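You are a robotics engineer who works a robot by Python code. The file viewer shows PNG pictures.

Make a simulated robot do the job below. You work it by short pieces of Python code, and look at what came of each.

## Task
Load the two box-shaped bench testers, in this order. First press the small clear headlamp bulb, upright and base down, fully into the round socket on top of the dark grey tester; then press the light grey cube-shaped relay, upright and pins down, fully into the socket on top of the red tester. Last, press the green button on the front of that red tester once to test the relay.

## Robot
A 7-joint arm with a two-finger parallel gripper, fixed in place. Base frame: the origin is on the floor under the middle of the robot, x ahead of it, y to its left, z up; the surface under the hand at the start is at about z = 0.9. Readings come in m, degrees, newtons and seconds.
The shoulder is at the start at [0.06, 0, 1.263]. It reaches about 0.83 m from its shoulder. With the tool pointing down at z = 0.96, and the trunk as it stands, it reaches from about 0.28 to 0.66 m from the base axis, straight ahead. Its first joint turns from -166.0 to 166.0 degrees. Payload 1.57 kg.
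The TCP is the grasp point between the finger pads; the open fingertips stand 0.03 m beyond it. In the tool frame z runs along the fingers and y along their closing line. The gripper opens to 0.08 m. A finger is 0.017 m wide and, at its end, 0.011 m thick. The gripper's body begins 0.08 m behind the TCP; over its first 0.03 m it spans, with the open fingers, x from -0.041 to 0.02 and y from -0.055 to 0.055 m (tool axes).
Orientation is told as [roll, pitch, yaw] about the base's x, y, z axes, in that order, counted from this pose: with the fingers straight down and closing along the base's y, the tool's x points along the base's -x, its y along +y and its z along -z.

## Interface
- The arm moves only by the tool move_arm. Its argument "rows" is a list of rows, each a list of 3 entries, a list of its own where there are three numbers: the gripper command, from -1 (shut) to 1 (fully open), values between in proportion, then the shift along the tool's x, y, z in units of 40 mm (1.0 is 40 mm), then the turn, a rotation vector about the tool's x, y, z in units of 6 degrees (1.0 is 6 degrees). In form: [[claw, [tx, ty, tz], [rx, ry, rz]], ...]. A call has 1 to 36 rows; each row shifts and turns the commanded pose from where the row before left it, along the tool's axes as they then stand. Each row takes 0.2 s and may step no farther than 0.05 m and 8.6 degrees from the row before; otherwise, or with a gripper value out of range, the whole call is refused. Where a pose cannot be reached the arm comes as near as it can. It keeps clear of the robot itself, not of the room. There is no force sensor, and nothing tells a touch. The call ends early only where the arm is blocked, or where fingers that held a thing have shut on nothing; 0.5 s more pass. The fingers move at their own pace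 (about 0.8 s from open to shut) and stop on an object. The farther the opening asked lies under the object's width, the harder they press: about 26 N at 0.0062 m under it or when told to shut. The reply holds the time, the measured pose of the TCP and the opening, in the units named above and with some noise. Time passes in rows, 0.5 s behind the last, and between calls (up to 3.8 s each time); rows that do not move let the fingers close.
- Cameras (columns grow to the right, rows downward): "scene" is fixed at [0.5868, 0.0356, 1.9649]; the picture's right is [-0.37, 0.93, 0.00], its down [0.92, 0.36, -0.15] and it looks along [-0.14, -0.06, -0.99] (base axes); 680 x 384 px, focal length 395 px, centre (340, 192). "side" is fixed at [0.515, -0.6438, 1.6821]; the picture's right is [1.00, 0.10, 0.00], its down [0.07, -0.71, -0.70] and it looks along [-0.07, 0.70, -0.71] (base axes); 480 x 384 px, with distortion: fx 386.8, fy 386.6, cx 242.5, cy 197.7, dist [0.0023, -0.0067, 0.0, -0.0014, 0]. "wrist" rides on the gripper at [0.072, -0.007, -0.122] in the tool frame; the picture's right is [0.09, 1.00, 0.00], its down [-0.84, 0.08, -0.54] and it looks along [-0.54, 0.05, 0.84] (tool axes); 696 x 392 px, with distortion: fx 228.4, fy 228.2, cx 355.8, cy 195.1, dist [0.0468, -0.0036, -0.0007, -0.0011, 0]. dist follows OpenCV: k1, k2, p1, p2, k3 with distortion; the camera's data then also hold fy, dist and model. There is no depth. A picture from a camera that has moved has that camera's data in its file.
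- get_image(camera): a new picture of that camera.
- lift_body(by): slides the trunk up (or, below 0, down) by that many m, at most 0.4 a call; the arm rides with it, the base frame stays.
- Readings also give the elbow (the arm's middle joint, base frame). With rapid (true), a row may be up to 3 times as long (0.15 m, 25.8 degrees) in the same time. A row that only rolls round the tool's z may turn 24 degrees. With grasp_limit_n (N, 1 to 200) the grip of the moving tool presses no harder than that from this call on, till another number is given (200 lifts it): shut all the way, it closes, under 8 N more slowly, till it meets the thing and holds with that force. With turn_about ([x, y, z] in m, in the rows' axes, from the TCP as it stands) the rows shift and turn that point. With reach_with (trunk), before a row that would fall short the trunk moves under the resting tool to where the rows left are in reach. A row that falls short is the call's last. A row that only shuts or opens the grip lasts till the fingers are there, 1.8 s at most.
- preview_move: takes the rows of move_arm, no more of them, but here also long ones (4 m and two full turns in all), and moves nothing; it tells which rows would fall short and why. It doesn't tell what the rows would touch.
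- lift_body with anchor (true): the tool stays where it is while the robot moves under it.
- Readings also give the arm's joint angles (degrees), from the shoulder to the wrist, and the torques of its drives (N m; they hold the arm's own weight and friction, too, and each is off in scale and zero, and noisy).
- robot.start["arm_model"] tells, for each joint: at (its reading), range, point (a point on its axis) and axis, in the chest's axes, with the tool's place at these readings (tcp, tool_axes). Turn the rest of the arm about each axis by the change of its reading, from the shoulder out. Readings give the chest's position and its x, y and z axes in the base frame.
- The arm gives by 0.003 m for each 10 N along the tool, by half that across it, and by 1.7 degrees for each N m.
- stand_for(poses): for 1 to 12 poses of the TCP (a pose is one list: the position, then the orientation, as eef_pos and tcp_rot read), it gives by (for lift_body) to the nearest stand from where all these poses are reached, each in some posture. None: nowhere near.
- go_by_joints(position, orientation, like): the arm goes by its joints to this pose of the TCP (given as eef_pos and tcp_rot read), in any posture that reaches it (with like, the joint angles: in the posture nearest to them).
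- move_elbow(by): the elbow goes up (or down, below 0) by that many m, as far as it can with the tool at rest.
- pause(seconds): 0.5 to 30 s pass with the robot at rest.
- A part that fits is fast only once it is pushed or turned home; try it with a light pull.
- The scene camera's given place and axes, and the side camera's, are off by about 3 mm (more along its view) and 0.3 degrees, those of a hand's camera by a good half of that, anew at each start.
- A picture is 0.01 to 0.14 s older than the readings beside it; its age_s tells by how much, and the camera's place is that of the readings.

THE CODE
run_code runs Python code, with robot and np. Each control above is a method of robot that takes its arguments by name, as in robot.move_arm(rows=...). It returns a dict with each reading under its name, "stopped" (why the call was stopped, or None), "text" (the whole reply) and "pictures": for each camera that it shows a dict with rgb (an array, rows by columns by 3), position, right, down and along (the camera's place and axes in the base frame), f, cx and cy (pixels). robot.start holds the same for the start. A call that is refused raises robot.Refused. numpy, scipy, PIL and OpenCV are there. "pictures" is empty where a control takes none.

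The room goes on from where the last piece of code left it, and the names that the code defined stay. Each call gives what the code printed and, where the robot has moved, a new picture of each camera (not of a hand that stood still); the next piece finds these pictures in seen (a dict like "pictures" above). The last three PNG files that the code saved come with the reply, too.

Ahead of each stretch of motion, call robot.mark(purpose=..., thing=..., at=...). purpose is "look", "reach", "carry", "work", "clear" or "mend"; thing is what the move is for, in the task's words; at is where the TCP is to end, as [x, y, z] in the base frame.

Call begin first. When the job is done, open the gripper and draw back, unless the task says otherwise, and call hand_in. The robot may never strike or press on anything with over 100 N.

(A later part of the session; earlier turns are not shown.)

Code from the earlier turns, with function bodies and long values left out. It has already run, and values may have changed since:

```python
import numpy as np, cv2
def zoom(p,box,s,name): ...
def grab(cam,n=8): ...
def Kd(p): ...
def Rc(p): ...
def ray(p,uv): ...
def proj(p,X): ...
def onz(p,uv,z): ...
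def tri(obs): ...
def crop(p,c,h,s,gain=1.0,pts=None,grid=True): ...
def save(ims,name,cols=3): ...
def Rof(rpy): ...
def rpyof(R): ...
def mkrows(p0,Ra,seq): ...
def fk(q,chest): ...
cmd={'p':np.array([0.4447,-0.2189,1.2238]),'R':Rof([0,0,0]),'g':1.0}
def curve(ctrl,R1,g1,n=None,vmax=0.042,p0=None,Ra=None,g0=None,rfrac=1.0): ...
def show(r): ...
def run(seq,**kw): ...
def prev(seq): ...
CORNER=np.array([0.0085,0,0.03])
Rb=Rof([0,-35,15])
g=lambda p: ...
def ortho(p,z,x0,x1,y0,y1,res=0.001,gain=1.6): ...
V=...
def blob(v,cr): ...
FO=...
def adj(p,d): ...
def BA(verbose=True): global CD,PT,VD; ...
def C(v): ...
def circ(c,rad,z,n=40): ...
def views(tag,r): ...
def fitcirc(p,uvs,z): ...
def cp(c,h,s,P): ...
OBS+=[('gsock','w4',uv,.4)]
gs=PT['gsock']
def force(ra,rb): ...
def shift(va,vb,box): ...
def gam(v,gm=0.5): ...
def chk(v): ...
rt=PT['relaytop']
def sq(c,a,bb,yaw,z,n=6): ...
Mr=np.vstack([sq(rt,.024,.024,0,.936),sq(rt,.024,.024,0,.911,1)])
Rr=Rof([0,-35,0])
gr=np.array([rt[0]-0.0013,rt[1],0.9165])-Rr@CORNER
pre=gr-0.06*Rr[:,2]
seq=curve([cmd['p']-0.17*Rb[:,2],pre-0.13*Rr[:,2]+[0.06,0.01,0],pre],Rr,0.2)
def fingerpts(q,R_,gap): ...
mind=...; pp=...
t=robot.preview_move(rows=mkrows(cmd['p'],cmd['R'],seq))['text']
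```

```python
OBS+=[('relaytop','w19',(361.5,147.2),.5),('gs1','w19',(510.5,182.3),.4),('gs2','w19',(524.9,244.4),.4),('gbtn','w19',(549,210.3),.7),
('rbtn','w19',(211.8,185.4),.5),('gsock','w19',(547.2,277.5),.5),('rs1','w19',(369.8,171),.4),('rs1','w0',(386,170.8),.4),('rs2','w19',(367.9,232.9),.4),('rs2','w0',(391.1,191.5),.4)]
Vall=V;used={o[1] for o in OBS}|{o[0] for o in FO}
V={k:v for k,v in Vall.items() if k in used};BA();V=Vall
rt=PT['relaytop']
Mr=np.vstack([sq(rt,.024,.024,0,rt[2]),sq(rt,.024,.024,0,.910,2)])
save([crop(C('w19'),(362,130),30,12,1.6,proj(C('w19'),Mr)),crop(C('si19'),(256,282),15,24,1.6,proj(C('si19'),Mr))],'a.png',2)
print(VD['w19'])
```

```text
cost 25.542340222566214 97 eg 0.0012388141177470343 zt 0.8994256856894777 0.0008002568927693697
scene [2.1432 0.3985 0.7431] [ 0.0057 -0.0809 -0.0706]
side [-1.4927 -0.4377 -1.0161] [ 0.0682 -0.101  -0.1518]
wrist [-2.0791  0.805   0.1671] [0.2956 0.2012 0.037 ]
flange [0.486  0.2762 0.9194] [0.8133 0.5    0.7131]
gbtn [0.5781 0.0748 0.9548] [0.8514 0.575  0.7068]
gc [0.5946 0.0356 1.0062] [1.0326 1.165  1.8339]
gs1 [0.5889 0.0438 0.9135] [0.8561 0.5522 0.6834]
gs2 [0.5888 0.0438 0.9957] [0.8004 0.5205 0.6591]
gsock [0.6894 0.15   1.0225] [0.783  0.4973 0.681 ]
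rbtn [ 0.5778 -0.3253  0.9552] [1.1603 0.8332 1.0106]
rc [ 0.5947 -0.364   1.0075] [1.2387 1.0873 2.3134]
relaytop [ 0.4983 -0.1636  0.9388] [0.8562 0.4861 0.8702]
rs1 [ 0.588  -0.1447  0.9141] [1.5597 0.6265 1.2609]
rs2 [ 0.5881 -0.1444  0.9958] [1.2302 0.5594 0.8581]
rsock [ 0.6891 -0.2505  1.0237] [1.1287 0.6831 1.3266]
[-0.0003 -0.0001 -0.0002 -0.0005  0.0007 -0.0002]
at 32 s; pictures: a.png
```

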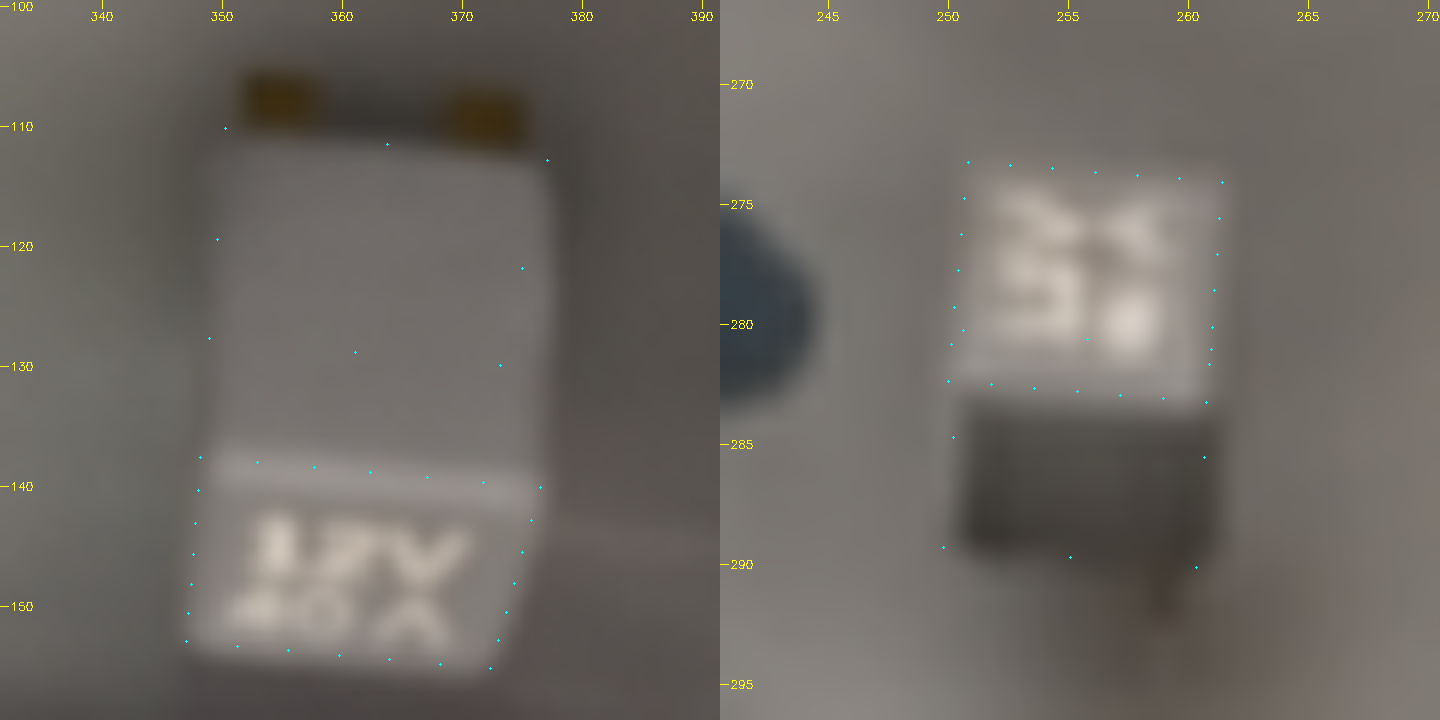

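```python
gr=np.array([0.4985-0.001,-0.1636,0.9178])-Rr@CORNER
robot.mark(purpose='reach',thing='light grey cube-shaped relay',at=[float(x) for x in gr])
r=run(curve([gr+[-0.0003,0.002,-0.0007]],Rr,0.0,n=5));views('20',r)
save([crop(C('w20'),(360,160),45,8,1.8,proj(C('w20'),Mr)),crop(C('si20'),(254,280),18,20,1.6,proj(C('si20'),Mr))],'a.png',2)
print(np.array(r['eef_pos'])+Rof(r['tcp_rot'])@CORNER)
```

```text
t: 33.0
eef_pos: [0.4878, -0.1625, 0.9465]
tcp_rot: [0.3, -35.0, -0.4]
finger_gap: 0.0406
joint angles: [89.0, 78.6, -108.1, 117.2, 48.6, -51.1, 41.9]
joint torques: [0.99, 7.66, 6.61, 2.43, -0.5, 0.42, -0.09]
elbow: [0.0924, -0.2915, 1.1917]
joints allow a turn about the tool's z of: [180.0, -140.0]
trunk travel left (down, up): [-0.638, 0.352]
chest position: [0.0004, -0.0003, 1.2612]
chest axes: [[1.0, 0.0, 0.0], [0.0, 1.0, 0.0], [0.0, 0.0, 1.0]]
meas-cmd mm [ 0.8445 -0.9    -0.05  ] rot [ 0.3 -0.  -0.4] stopped None
[ 0.498  -0.1624  0.9171]
at 33 s; pictures: scene, wrist, side, a.png
```

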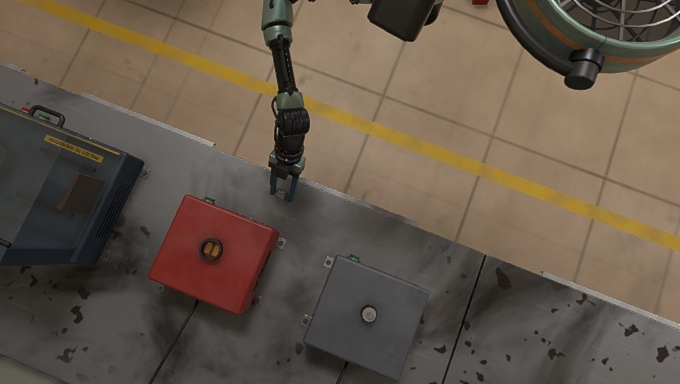

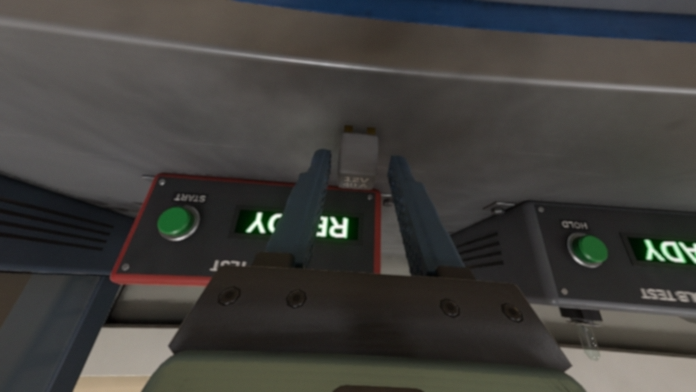

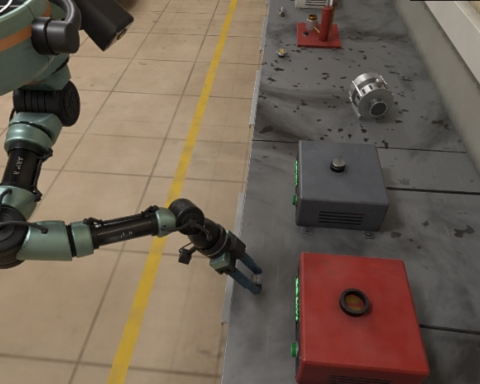

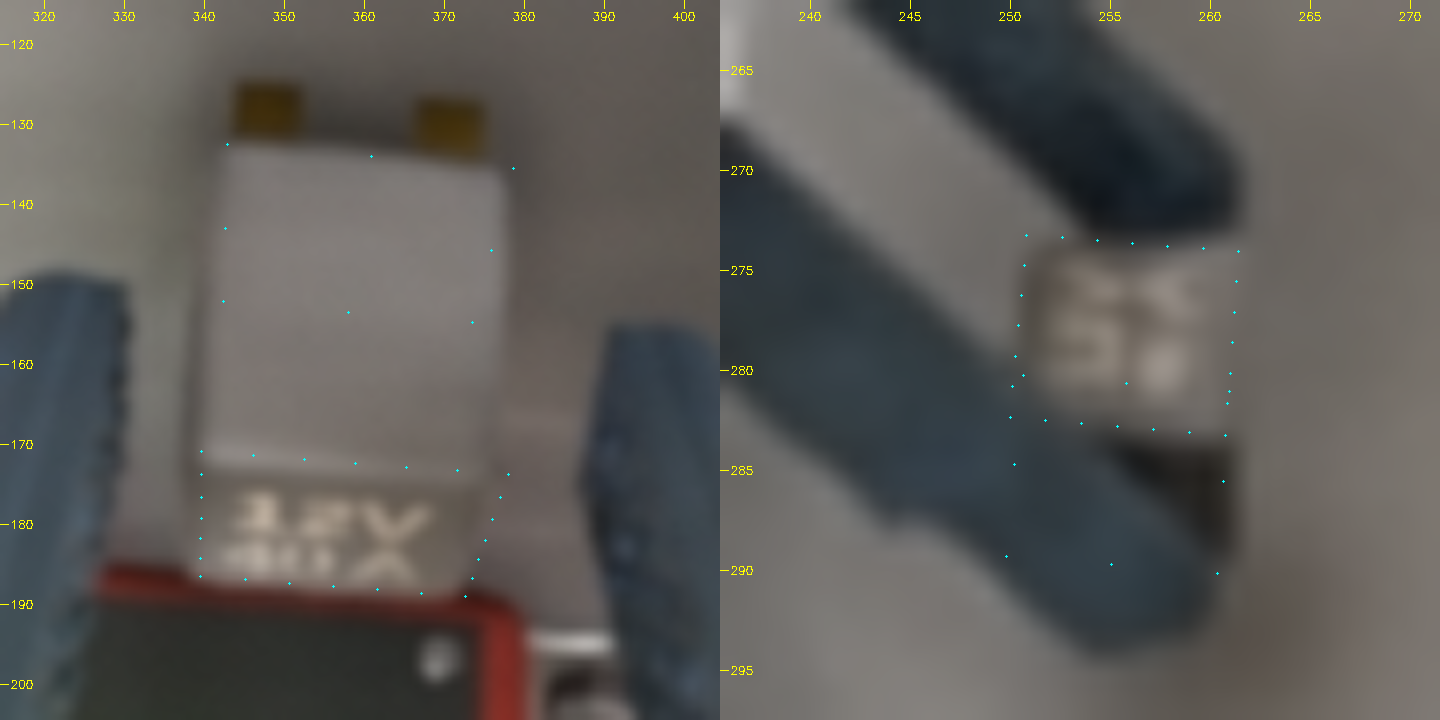

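```python
q=cmd['p']+[0,-0.0013,0]
r=run([(-0.15,q,Rr),(-1,q,Rr)],grasp_limit_n=26);views('21',r)
save([crop(C('w21'),(360,160),45,8,1.8,proj(C('w21'),Mr)),crop(C('si21'),(254,280),18,20,1.6,proj(C('si21'),Mr))],'a.png',2)
print(np.array(r['eef_pos'])+Rof(r['tcp_rot'])@CORNER)
```

```text
t: 33.7
eef_pos: [0.4868, -0.1636, 0.9476]
tcp_rot: [0.3, -35.0, -0.4]
finger_gap: 0.0249
joint angles: [89.2, 78.8, -108.0, 117.2, 48.9, -51.0, 41.7]
joint torques: [0.33, 8.54, 6.61, 2.33, -0.4, 0.33, -0.11]
elbow: [0.094, -0.2953, 1.1957]
joints allow a turn about the tool's z of: [180.0, -140.0]
trunk travel left (down, up): [-0.638, 0.352]
chest position: [0.0004, -0.0003, 1.2612]
chest axes: [[1.0, 0.0, -0.0001], [0.0, 1.0, 0.0], [0.0001, 0.0, 1.0]]
meas-cmd mm [-0.1555 -0.7     1.05  ] rot [ 0.3  0.  -0.4] stopped None
[ 0.497  -0.1635  0.9182]
at 34 s; pictures: scene, wrist, side, a.png
```

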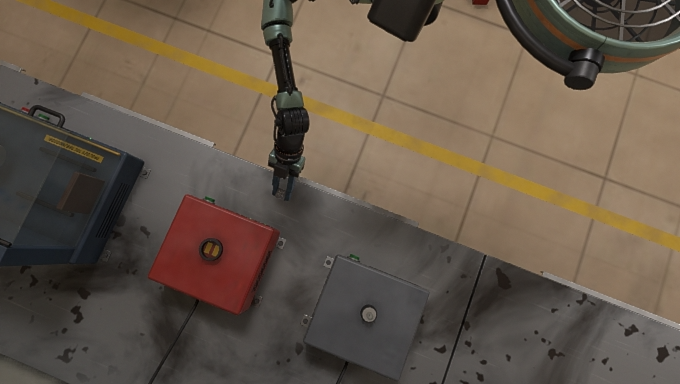

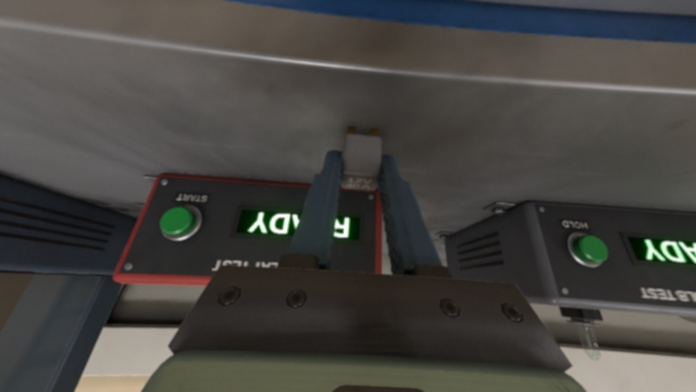

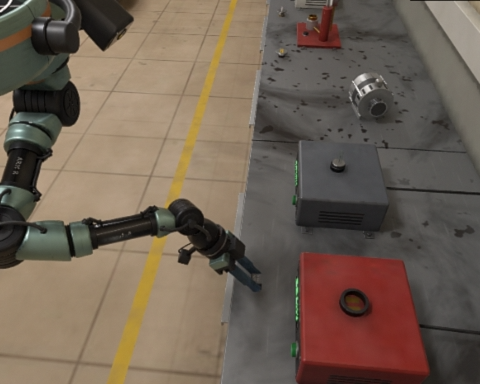

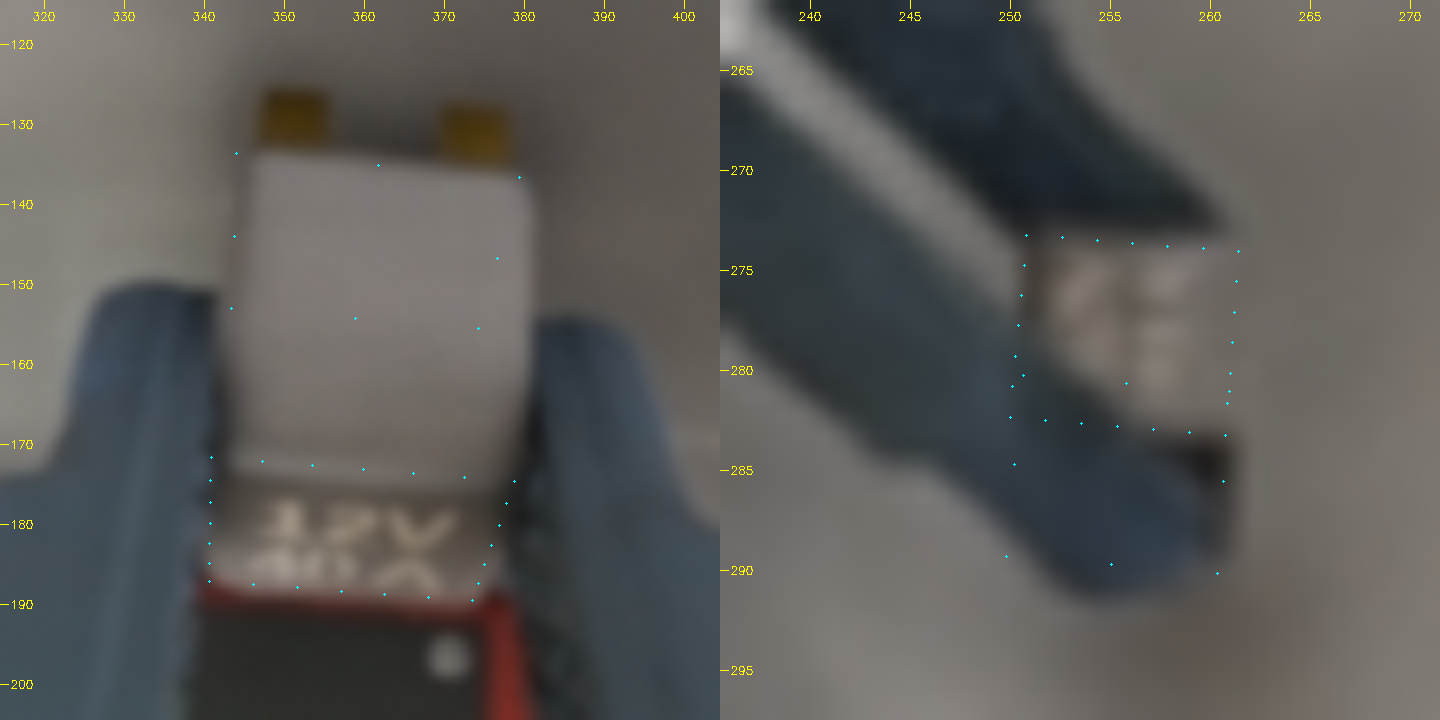

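```python
rs=PT['rsock'];pg=cmd['p'].copy()
offr=np.array([0.0114,0.0005,-0.0477])
hov=np.array([rs[0],rs[1],1.033])-offr+[-0.0003,0.001,0]
seq=curve([pg+[0,0,0.16],hov+[-0.04,0.015,0.055],hov],Rr,-1,vmax=0.036)
cl=min(q[2]+offr[2] for g_,q,R_ in seq if q[0]+offr[0]>0.555);print(len(seq),cl)
t=robot.preview_move(rows=mkrows(cmd['p'],cmd['R'],seq+[(-1,hov-[0,0,.045],Rr)]))['text'];print(t)
if t.startswith('every') and cl>1.025:
    robot.mark(purpose='carry',thing='light grey cube-shaped relay',at=[float(x) for x in hov])
    r=run(seq);views('22',r)
    Gr=np.vstack([circ(rs,.027,1.0225,60),circ(rs,.0205,1.0225,60),circ(rs,.027,1.010,60)])
    save([crop(C('w22'),(362,135),60,6,1.8,proj(C('w22'),Gr)),crop(C('si22'),(354,295),30,12,1.6)],'a.png',2)
    save([crop(C('w22'),(362,118),44,12,2.2)],'b.png',1)
```

```text
12 1.033
every row is in reach
t: 36.5
eef_pos: [0.6759, -0.2487, 1.0814]
tcp_rot: [-0.1, -35.0, -0.2]
finger_gap: 0.0249
joint angles: [57.6, 89.6, -88.3, 61.4, 86.1, -56.5, 4.7]
joint torques: [0.86, 13.32, 6.43, 1.43, -0.23, 0.61, -0.04]
elbow: [0.2441, -0.2358, 1.2607]
joints allow a turn about the tool's z of: [170.0, -170.0]
trunk travel left (down, up): [-0.638, 0.352]
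chest position: [0.0005, -0.0001, 1.2617]
chest axes: [[1.0, 0.0, -0.0002], [0.0, 1.0, 0.0], [0.0002, 0.0, 1.0]]
meas-cmd mm [-1.5175  1.2535  0.7   ] rot [-0.1  0.  -0.2] stopped None
at 36 s; pictures: scene, wrist, side, a.png, b.png
```

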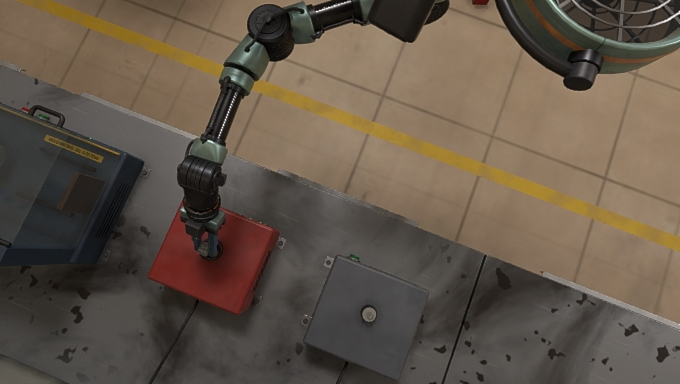

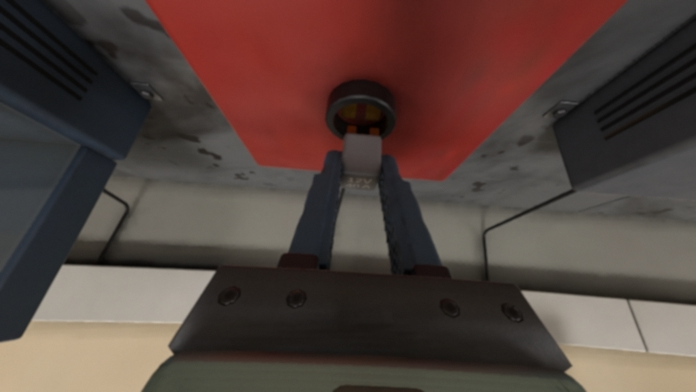

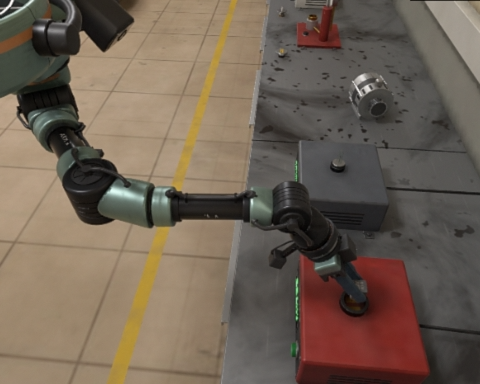

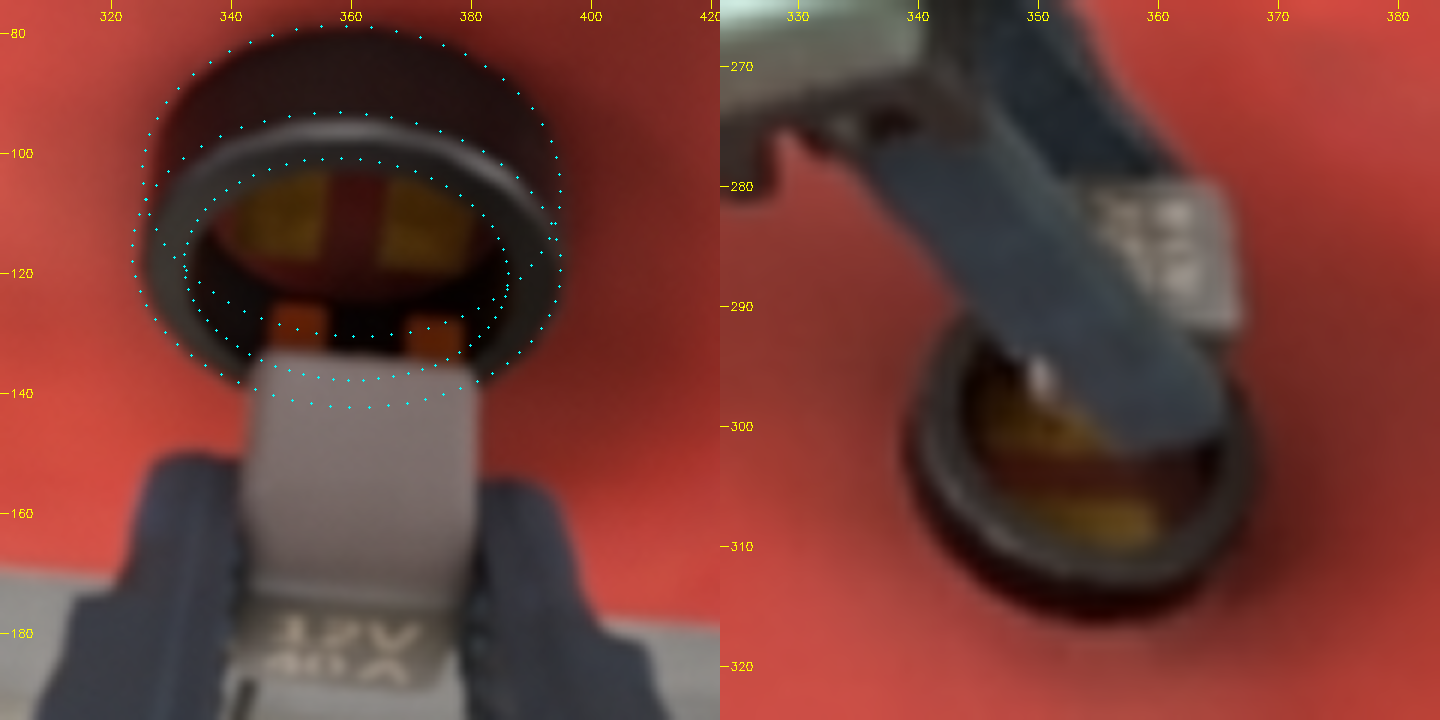

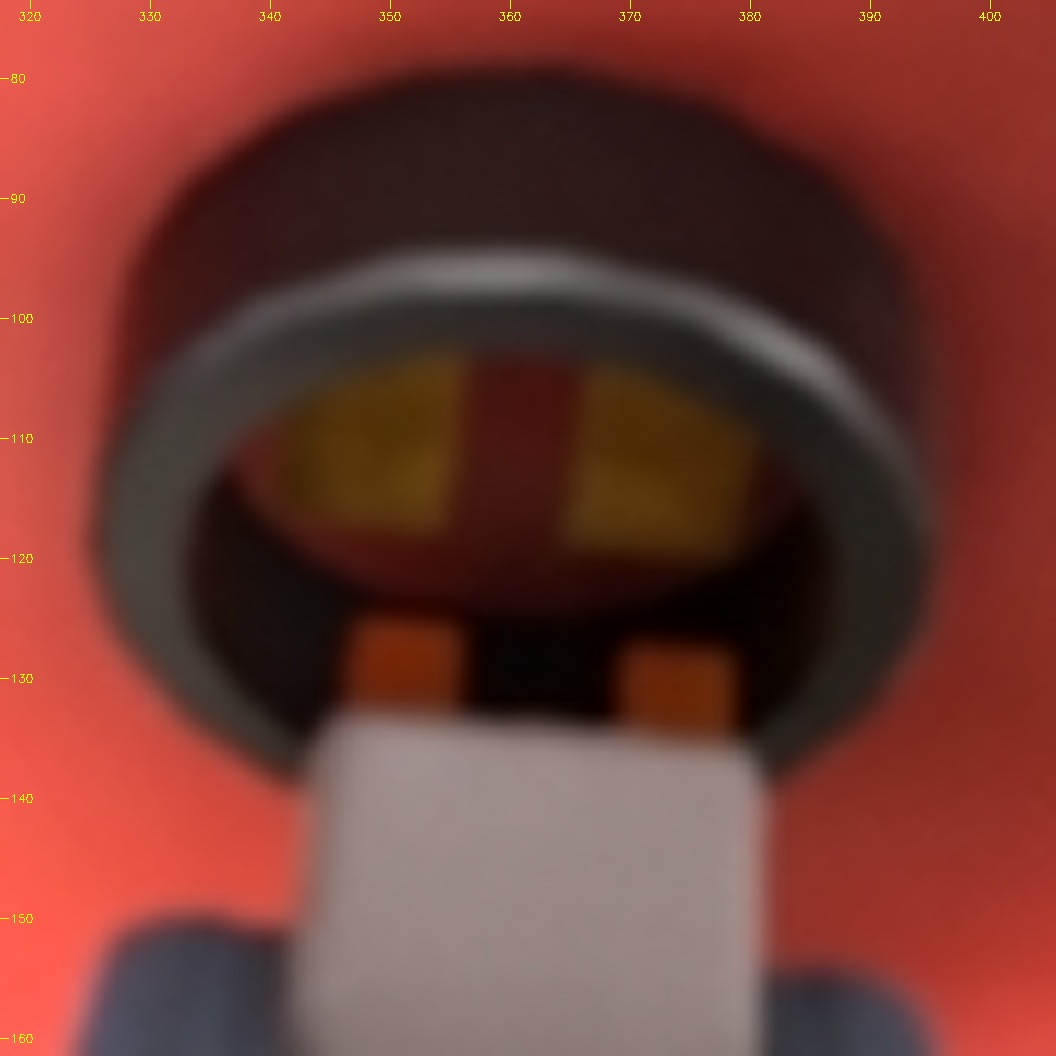

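```python
inner=cp((362,118),44,12,[(183,570),(205,480),(270,415),(380,362),(510,345),(640,368),(760,432),(820,510),(840,610),(820,685),(770,742),(280,722),(210,650)])
xi,e=fitcirc(C('w22'),inner,1.0222);print(xi,e)
outer=cp((362,118),44,12,[(88,540),(110,630),(190,725),(290,790),(790,790),(880,710),(935,560),(500,246),(260,305),(760,300)])
xo,e=fitcirc(C('w22'),outer,1.0215);print(xo,e)
print('relay shift in hand',shift('w21','w22',(348,174,374,187)))
# relay front-bottom edge middle (same pixel in both views), to relay centre
uv=(362.6,134.6)
E0=onz(C('w21'),uv,0.910);d=np.linalg.norm(E0-C('w21')['position']);print(E0)
o,v=ray(C('w22'),(362.6,134.2));E1=o+v*d
cen=E1+[0.0123,0,-0.0105];print('relay bottom centre',cen)
print(((xi[:2]+xo[:2])/2-cen[:2])*1000)
```

```text
[ 0.6919 -0.2492  0.0215] 0.0008377751630000742
[ 0.6915 -0.2493  0.0276] 0.0008288551647355896
relay shift in hand (0.125, -0.125, 0.945)
[ 0.4855 -0.1632  0.91  ]
relay bottom centre [ 0.6872 -0.2481  1.034 ]
[ 4.452 -1.122]
at 36 s; pictures: none, as the robot has not moved
```

```python
Mr2=sq(cen,.024,.024,0,cen[2]+0.0393)
Gr=np.vstack([circ(rs,.027,1.0222,60),circ(rs,.0208,1.0222,60)])
save([crop(C('si22'),(354,296),24,15,1.6,proj(C('si22'),np.vstack([Mr2,Gr]))),crop(C('sc22'),(208,246),18,20,1.8,proj(C('sc22'),np.vstack([Mr2,Gr])))],'a.png',2)
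```

```text
at 36 s; pictures: a.png
```

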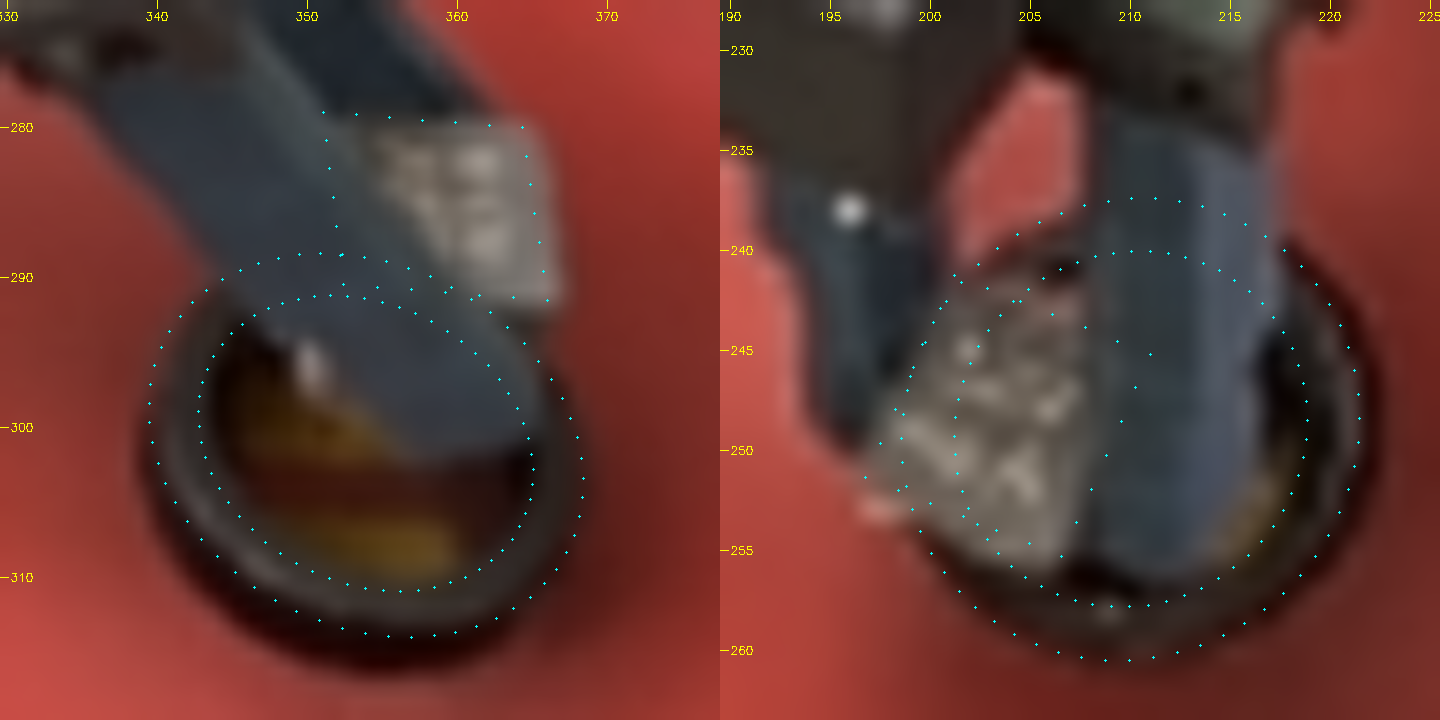

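```python
p_h=cmd['p'].copy();dxy=np.array([0.0017,-0.0013,0])
tg=p_h+dxy+[0,0,-0.029]
robot.mark(purpose='work',thing='light grey cube-shaped relay',at=[float(x) for x in tg])
r=run(curve([p_h+dxy+[0,0,-0.004],p_h+dxy+[0,0,-0.008],tg],Rr,-1,n=7));views('23',r)
print(force(V['w22'][2],r),'relay in hand',shift('w22','w23',(348,174,374,187)))
Gr=np.vstack([circ(rs,.027,1.0222,60),circ(rs,.0208,1.0222,60),circ(rs,.027,1.010,60)])
save([crop(gam('w23'),(360,148),48,8,1.4),crop(gam('si23'),(354,298),24,16,1.3)],'a.png',2)
```

```text
t: 37.9
eef_pos: [0.6782, -0.2521, 1.0544]
tcp_rot: [-0.2, -35.3, -0.1]
finger_gap: 0.0249
joint angles: [57.1, 86.7, -88.8, 59.8, 84.3, -54.3, 3.6]
joint torques: [0.8, 11.2, 4.68, 1.61, -0.18, 0.06, -0.04]
elbow: [0.2513, -0.2351, 1.246]
joints allow a turn about the tool's z of: [170.0, -170.0]
trunk travel left (down, up): [-0.638, 0.352]
chest position: [-0.0006, 0.0001, 1.2607]
chest axes: [[1.0, 0.0, 0.0006], [0.0, 1.0, -0.0002], [-0.0006, 0.0002, 1.0]]
meas-cmd mm [-0.9175 -0.8465  2.7   ] rot [-0.2 -0.3 -0.1] stopped None
(array([-0.6198,  0.3641, -3.7572]), array([-0.06, -2.12, -1.75,  0.18,  0.05, -0.55,  0.  ])) relay in hand (0.0, 0.0, 0.996)
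at 38 s; pictures: scene, wrist, side, a.png
```

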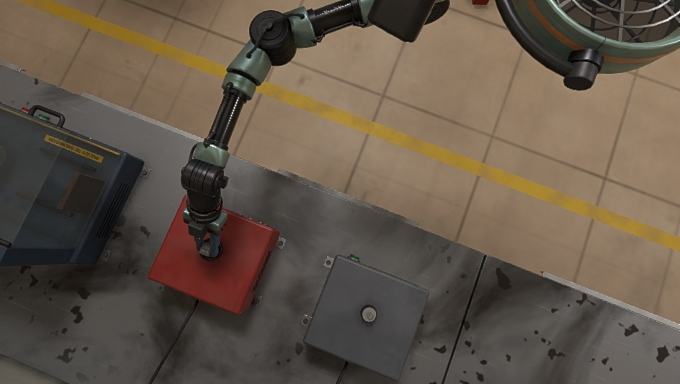

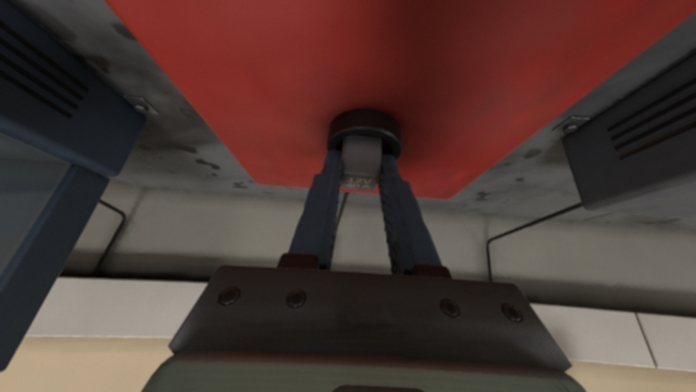

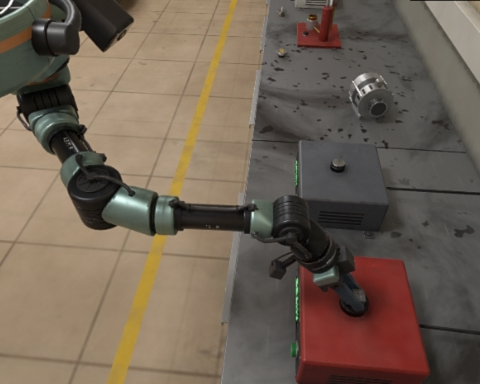

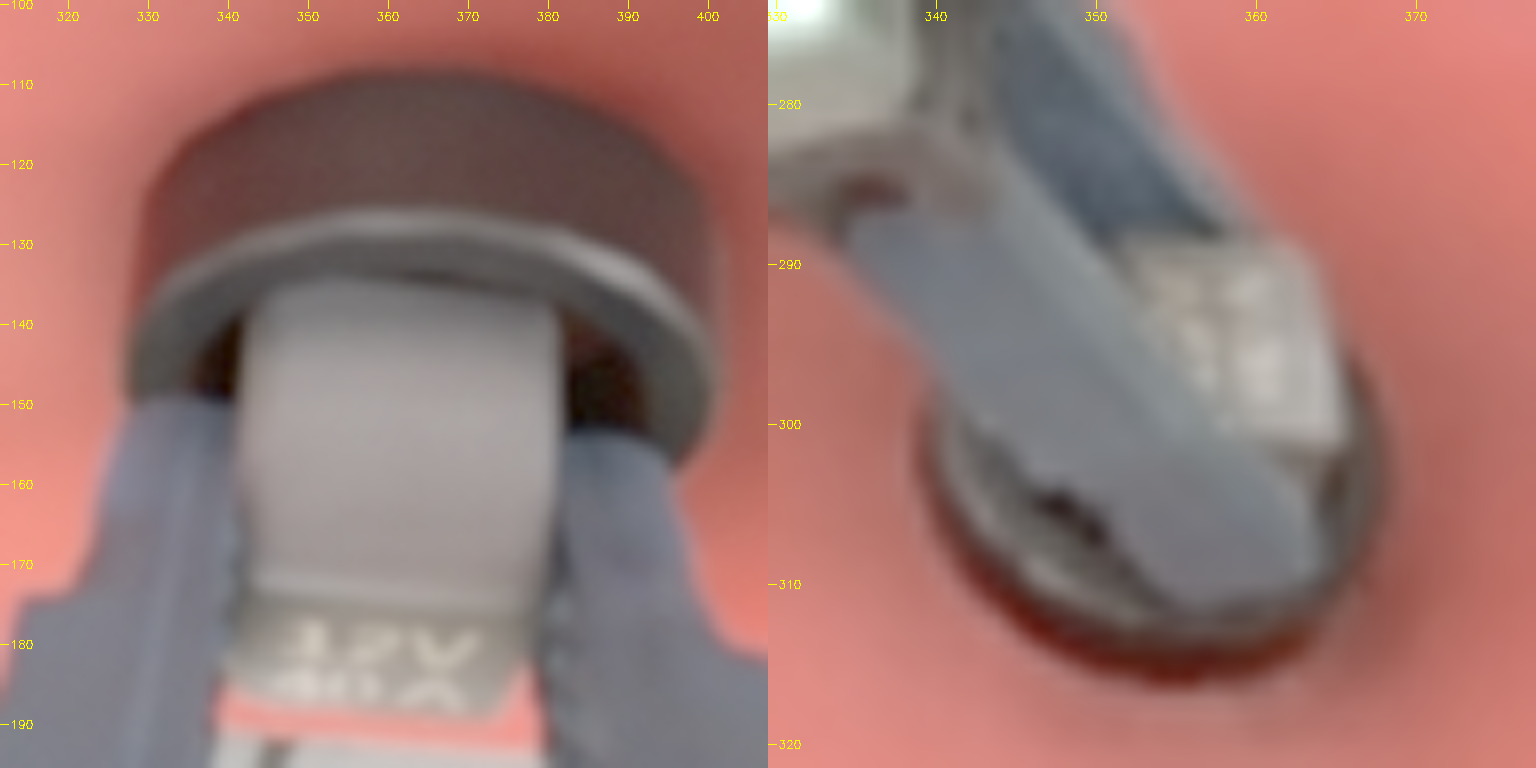

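```python
t23=np.array(r['eef_pos']);c23=t23+offr;print(c23)
Mr3=sq(c23,.024,.024,0,c23[2]+0.0393)
save([crop(gam('w23'),(360,148),45,8,1.4,proj(C('w23'),np.vstack([Gr,Mr3]))),crop(gam('si23'),(354,298),24,15,1.3,proj(C('si23'),np.vstack([Gr,Mr3])))],'a.png',2)
for v in ('w2','w3','w4','w5','w6','w10','w20','w21','w22','w23'):
    rd=V[v][2];Rch=np.array(rd['chest axes']);p_,R_,_,_=fk(rd['joint angles'],np.zeros(3))
    print(v,np.array(rd['eef_pos']),Rch.T@p_+rd['chest position'])
save([crop(C('sc23'),(208,248),18,20,1.8,proj(C('sc23'),np.vstack([Mr3]))),crop(C('sc23'),(208,248),18,20,1.8)],'b.png',2)
```

```text
[ 0.6896 -0.2516  1.0067]
w2 [0.4748 0.2753 0.9507] [0.4744 0.2739 0.9524]
w3 [0.4757 0.2745 0.9521] [0.4742 0.2734 0.9529]
w4 [0.6796 0.1463 1.0857] [0.6795 0.1464 1.087 ]
w5 [0.6779 0.1487 1.0618] [0.6779 0.149  1.0606]
w6 [0.6778 0.1486 1.0616] [0.6777 0.1491 1.0625]
w10 [0.6783 0.1473 1.0615] [0.679  0.1473 1.0626]
w20 [ 0.4878 -0.1625  0.9465] [ 0.4877 -0.1618  0.9447]
w21 [ 0.4868 -0.1636  0.9476] [ 0.4874 -0.1636  0.9458]
w22 [ 0.6759 -0.2487  1.0814] [ 0.6767 -0.2481  1.0821]
w23 [ 0.6782 -0.2521  1.0544] [ 0.6781 -0.2523  1.0555]
at 38 s; pictures: a.png, b.png
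```

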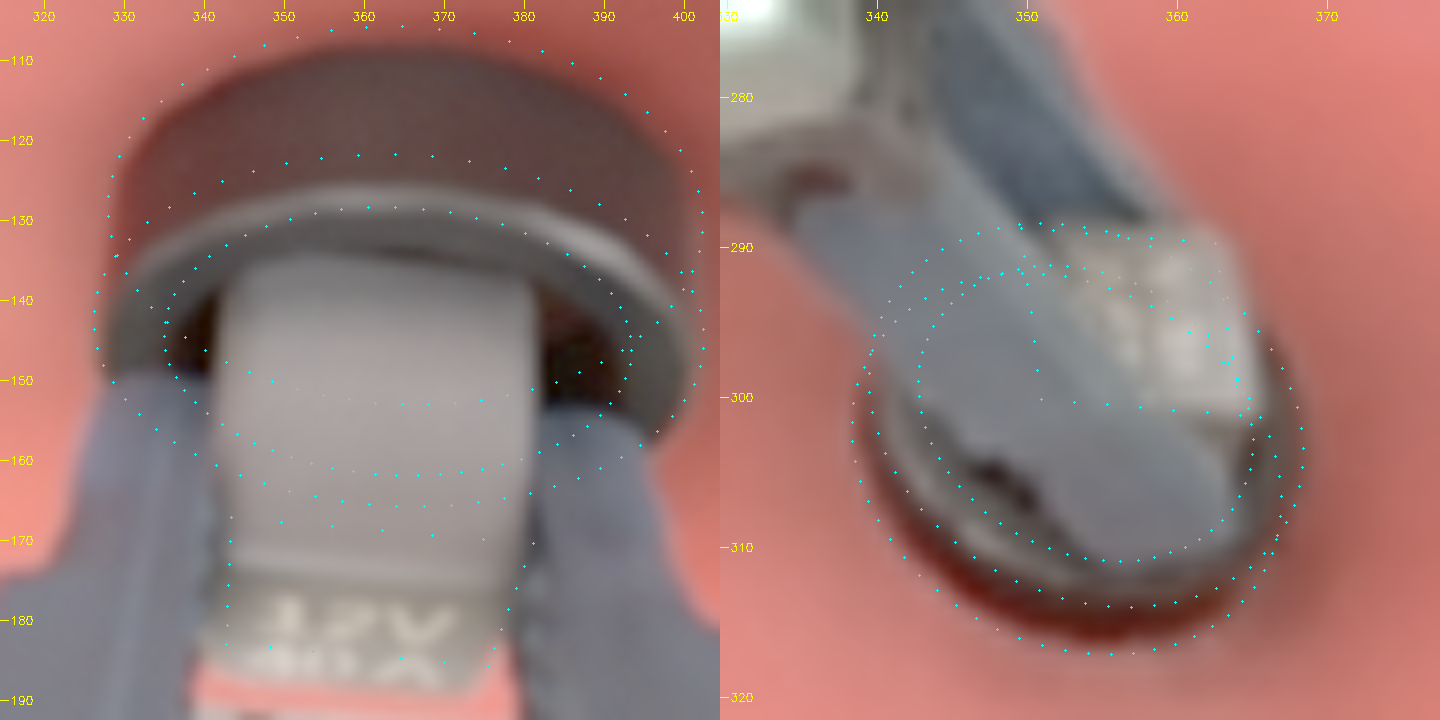

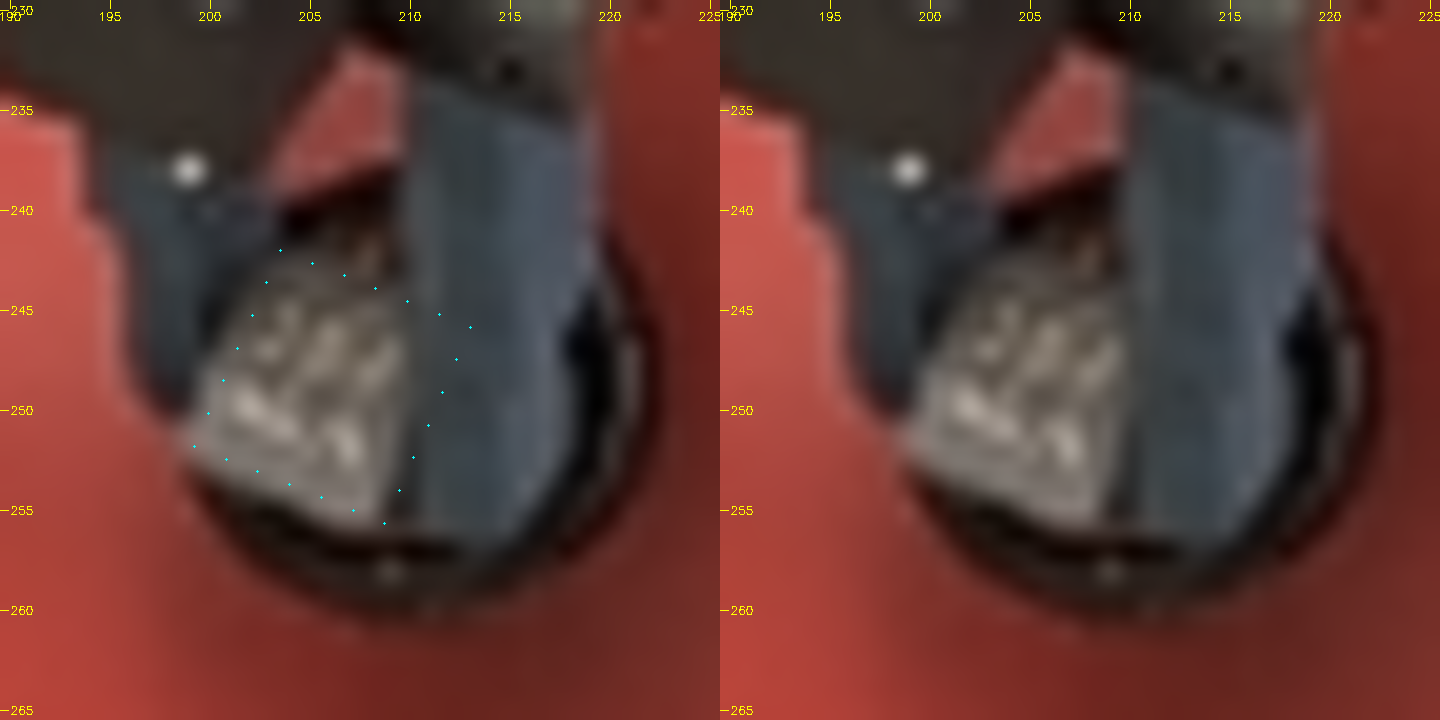

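```python
p_n=cmd['p'].copy()
tg=np.array([p_n[0]+0.0002,p_n[1],1.0355])
robot.mark(purpose='work',thing='light grey cube-shaped relay',at=[float(x) for x in tg])
r=run(curve([tg],Rr,-1,n=5));views('24',r)
def chk2(v):
    print(force(V['w22'][2],V[v][2]),'relay',shift('w23',v,(348,174,374,187)),'socket',shift('w23',v,(325,103,404,131)))
chk2('w24')
save([crop(gam('w23'),(360,148),45,8,1.4),crop(gam('w24'),(360,148),45,8,1.4)],'a.png',2)
```

```text
t: 39.1
eef_pos: [0.6793, -0.2514, 1.0544]
tcp_rot: [-0.4, -36.5, -0.1]
finger_gap: 0.0249
joint angles: [57.3, 86.7, -90.3, 60.1, 84.6, -51.9, 4.0]
joint torques: [-0.54, -0.82, -3.44, 1.14, 0.15, -2.29, -0.04]
elbow: [0.2464, -0.2351, 1.2439]
joints allow a turn about the tool's z of: [170.0, -170.0]
trunk travel left (down, up): [-0.638, 0.352]
chest position: [-0.0038, 0.0002, 1.2628]
chest axes: [[1.0, 0.0, 0.0035], [0.0, 1.0, -0.0011], [-0.0035, 0.0011, 1.0]]
meas-cmd mm [-0.0175 -0.1465 18.9   ] rot [-0.4 -1.5 -0.1] stopped None
(array([  4.3181,   0.3701, -26.635 ]), array([ -1.4 , -14.14,  -9.87,  -0.29,   0.38,  -2.9 ,   0.  ])) relay (0.0, 0.375, 0.989) socket (-0.25, 0.375, 0.995)
at 39 s; pictures: scene, wrist, side, a.png
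```

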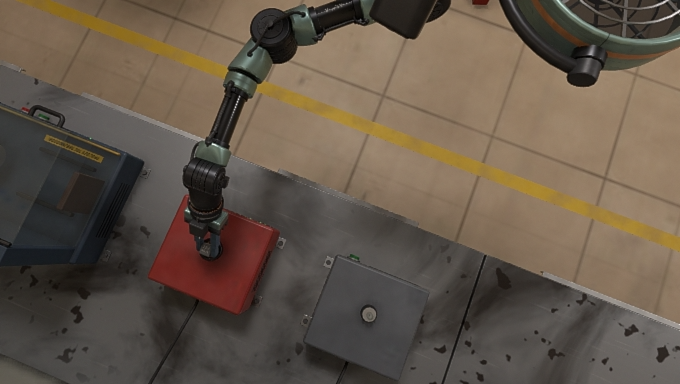

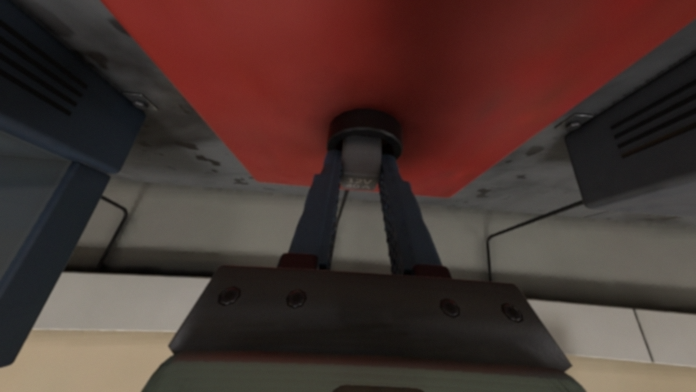

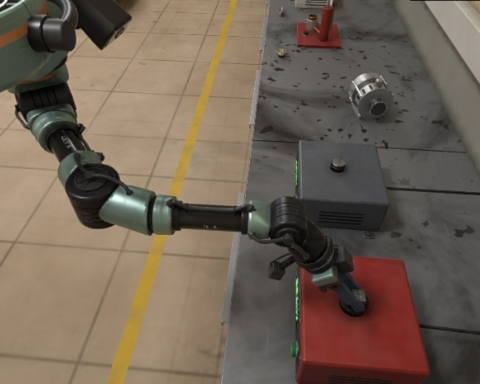

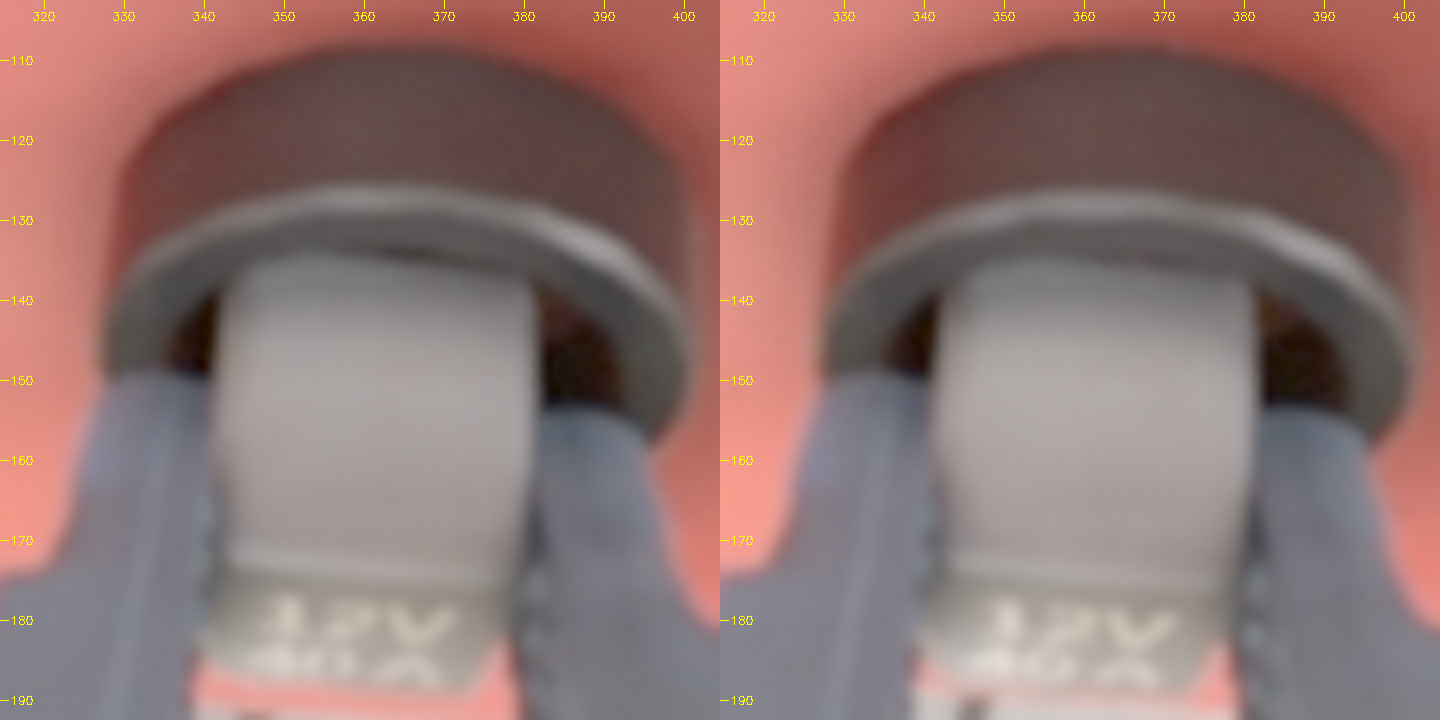

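```python
tg=np.array([p_n[0],p_n[1],1.0553])
robot.mark(purpose='work',thing='light grey cube-shaped relay',at=[float(x) for x in tg])
r=run(curve([tg],Rr,-1,n=5));views('25',r)
chk2('w25')
save([crop(gam('w24'),(360,148),45,8,1.4),crop(gam('w25'),(360,148),45,8,1.4)],'a.png',2)
```

```text
t: 40.6
eef_pos: [0.6786, -0.2515, 1.056]
tcp_rot: [-0.2, -34.9, 0.1]
finger_gap: 0.0247
joint angles: [56.9, 87.1, -89.6, 59.5, 85.2, -54.0, 3.5]
joint torques: [-0.18, 13.2, 6.6, 1.15, 0.01, 0.36, -0.12]
elbow: [0.2499, -0.2339, 1.2484]
joints allow a turn about the tool's z of: [170.0, -170.0]
trunk travel left (down, up): [-0.638, 0.352]
chest position: [-0.0012, 0.0004, 1.2629]
chest axes: [[1.0, 0.0, 0.0001], [0.0, 1.0, 0.0], [-0.0001, 0.0, 1.0]]
meas-cmd mm [-0.5175 -0.2465  0.7   ] rot [-0.2  0.1  0.1] stopped None
(array([ 1.3323,  0.5332, -0.5026]), array([-1.04, -0.12,  0.17, -0.28,  0.24, -0.25, -0.08])) relay (0.0, 0.625, 0.987) socket (-0.375, 0.25, 0.998)
at 41 s; pictures: scene, wrist, side, a.png
```

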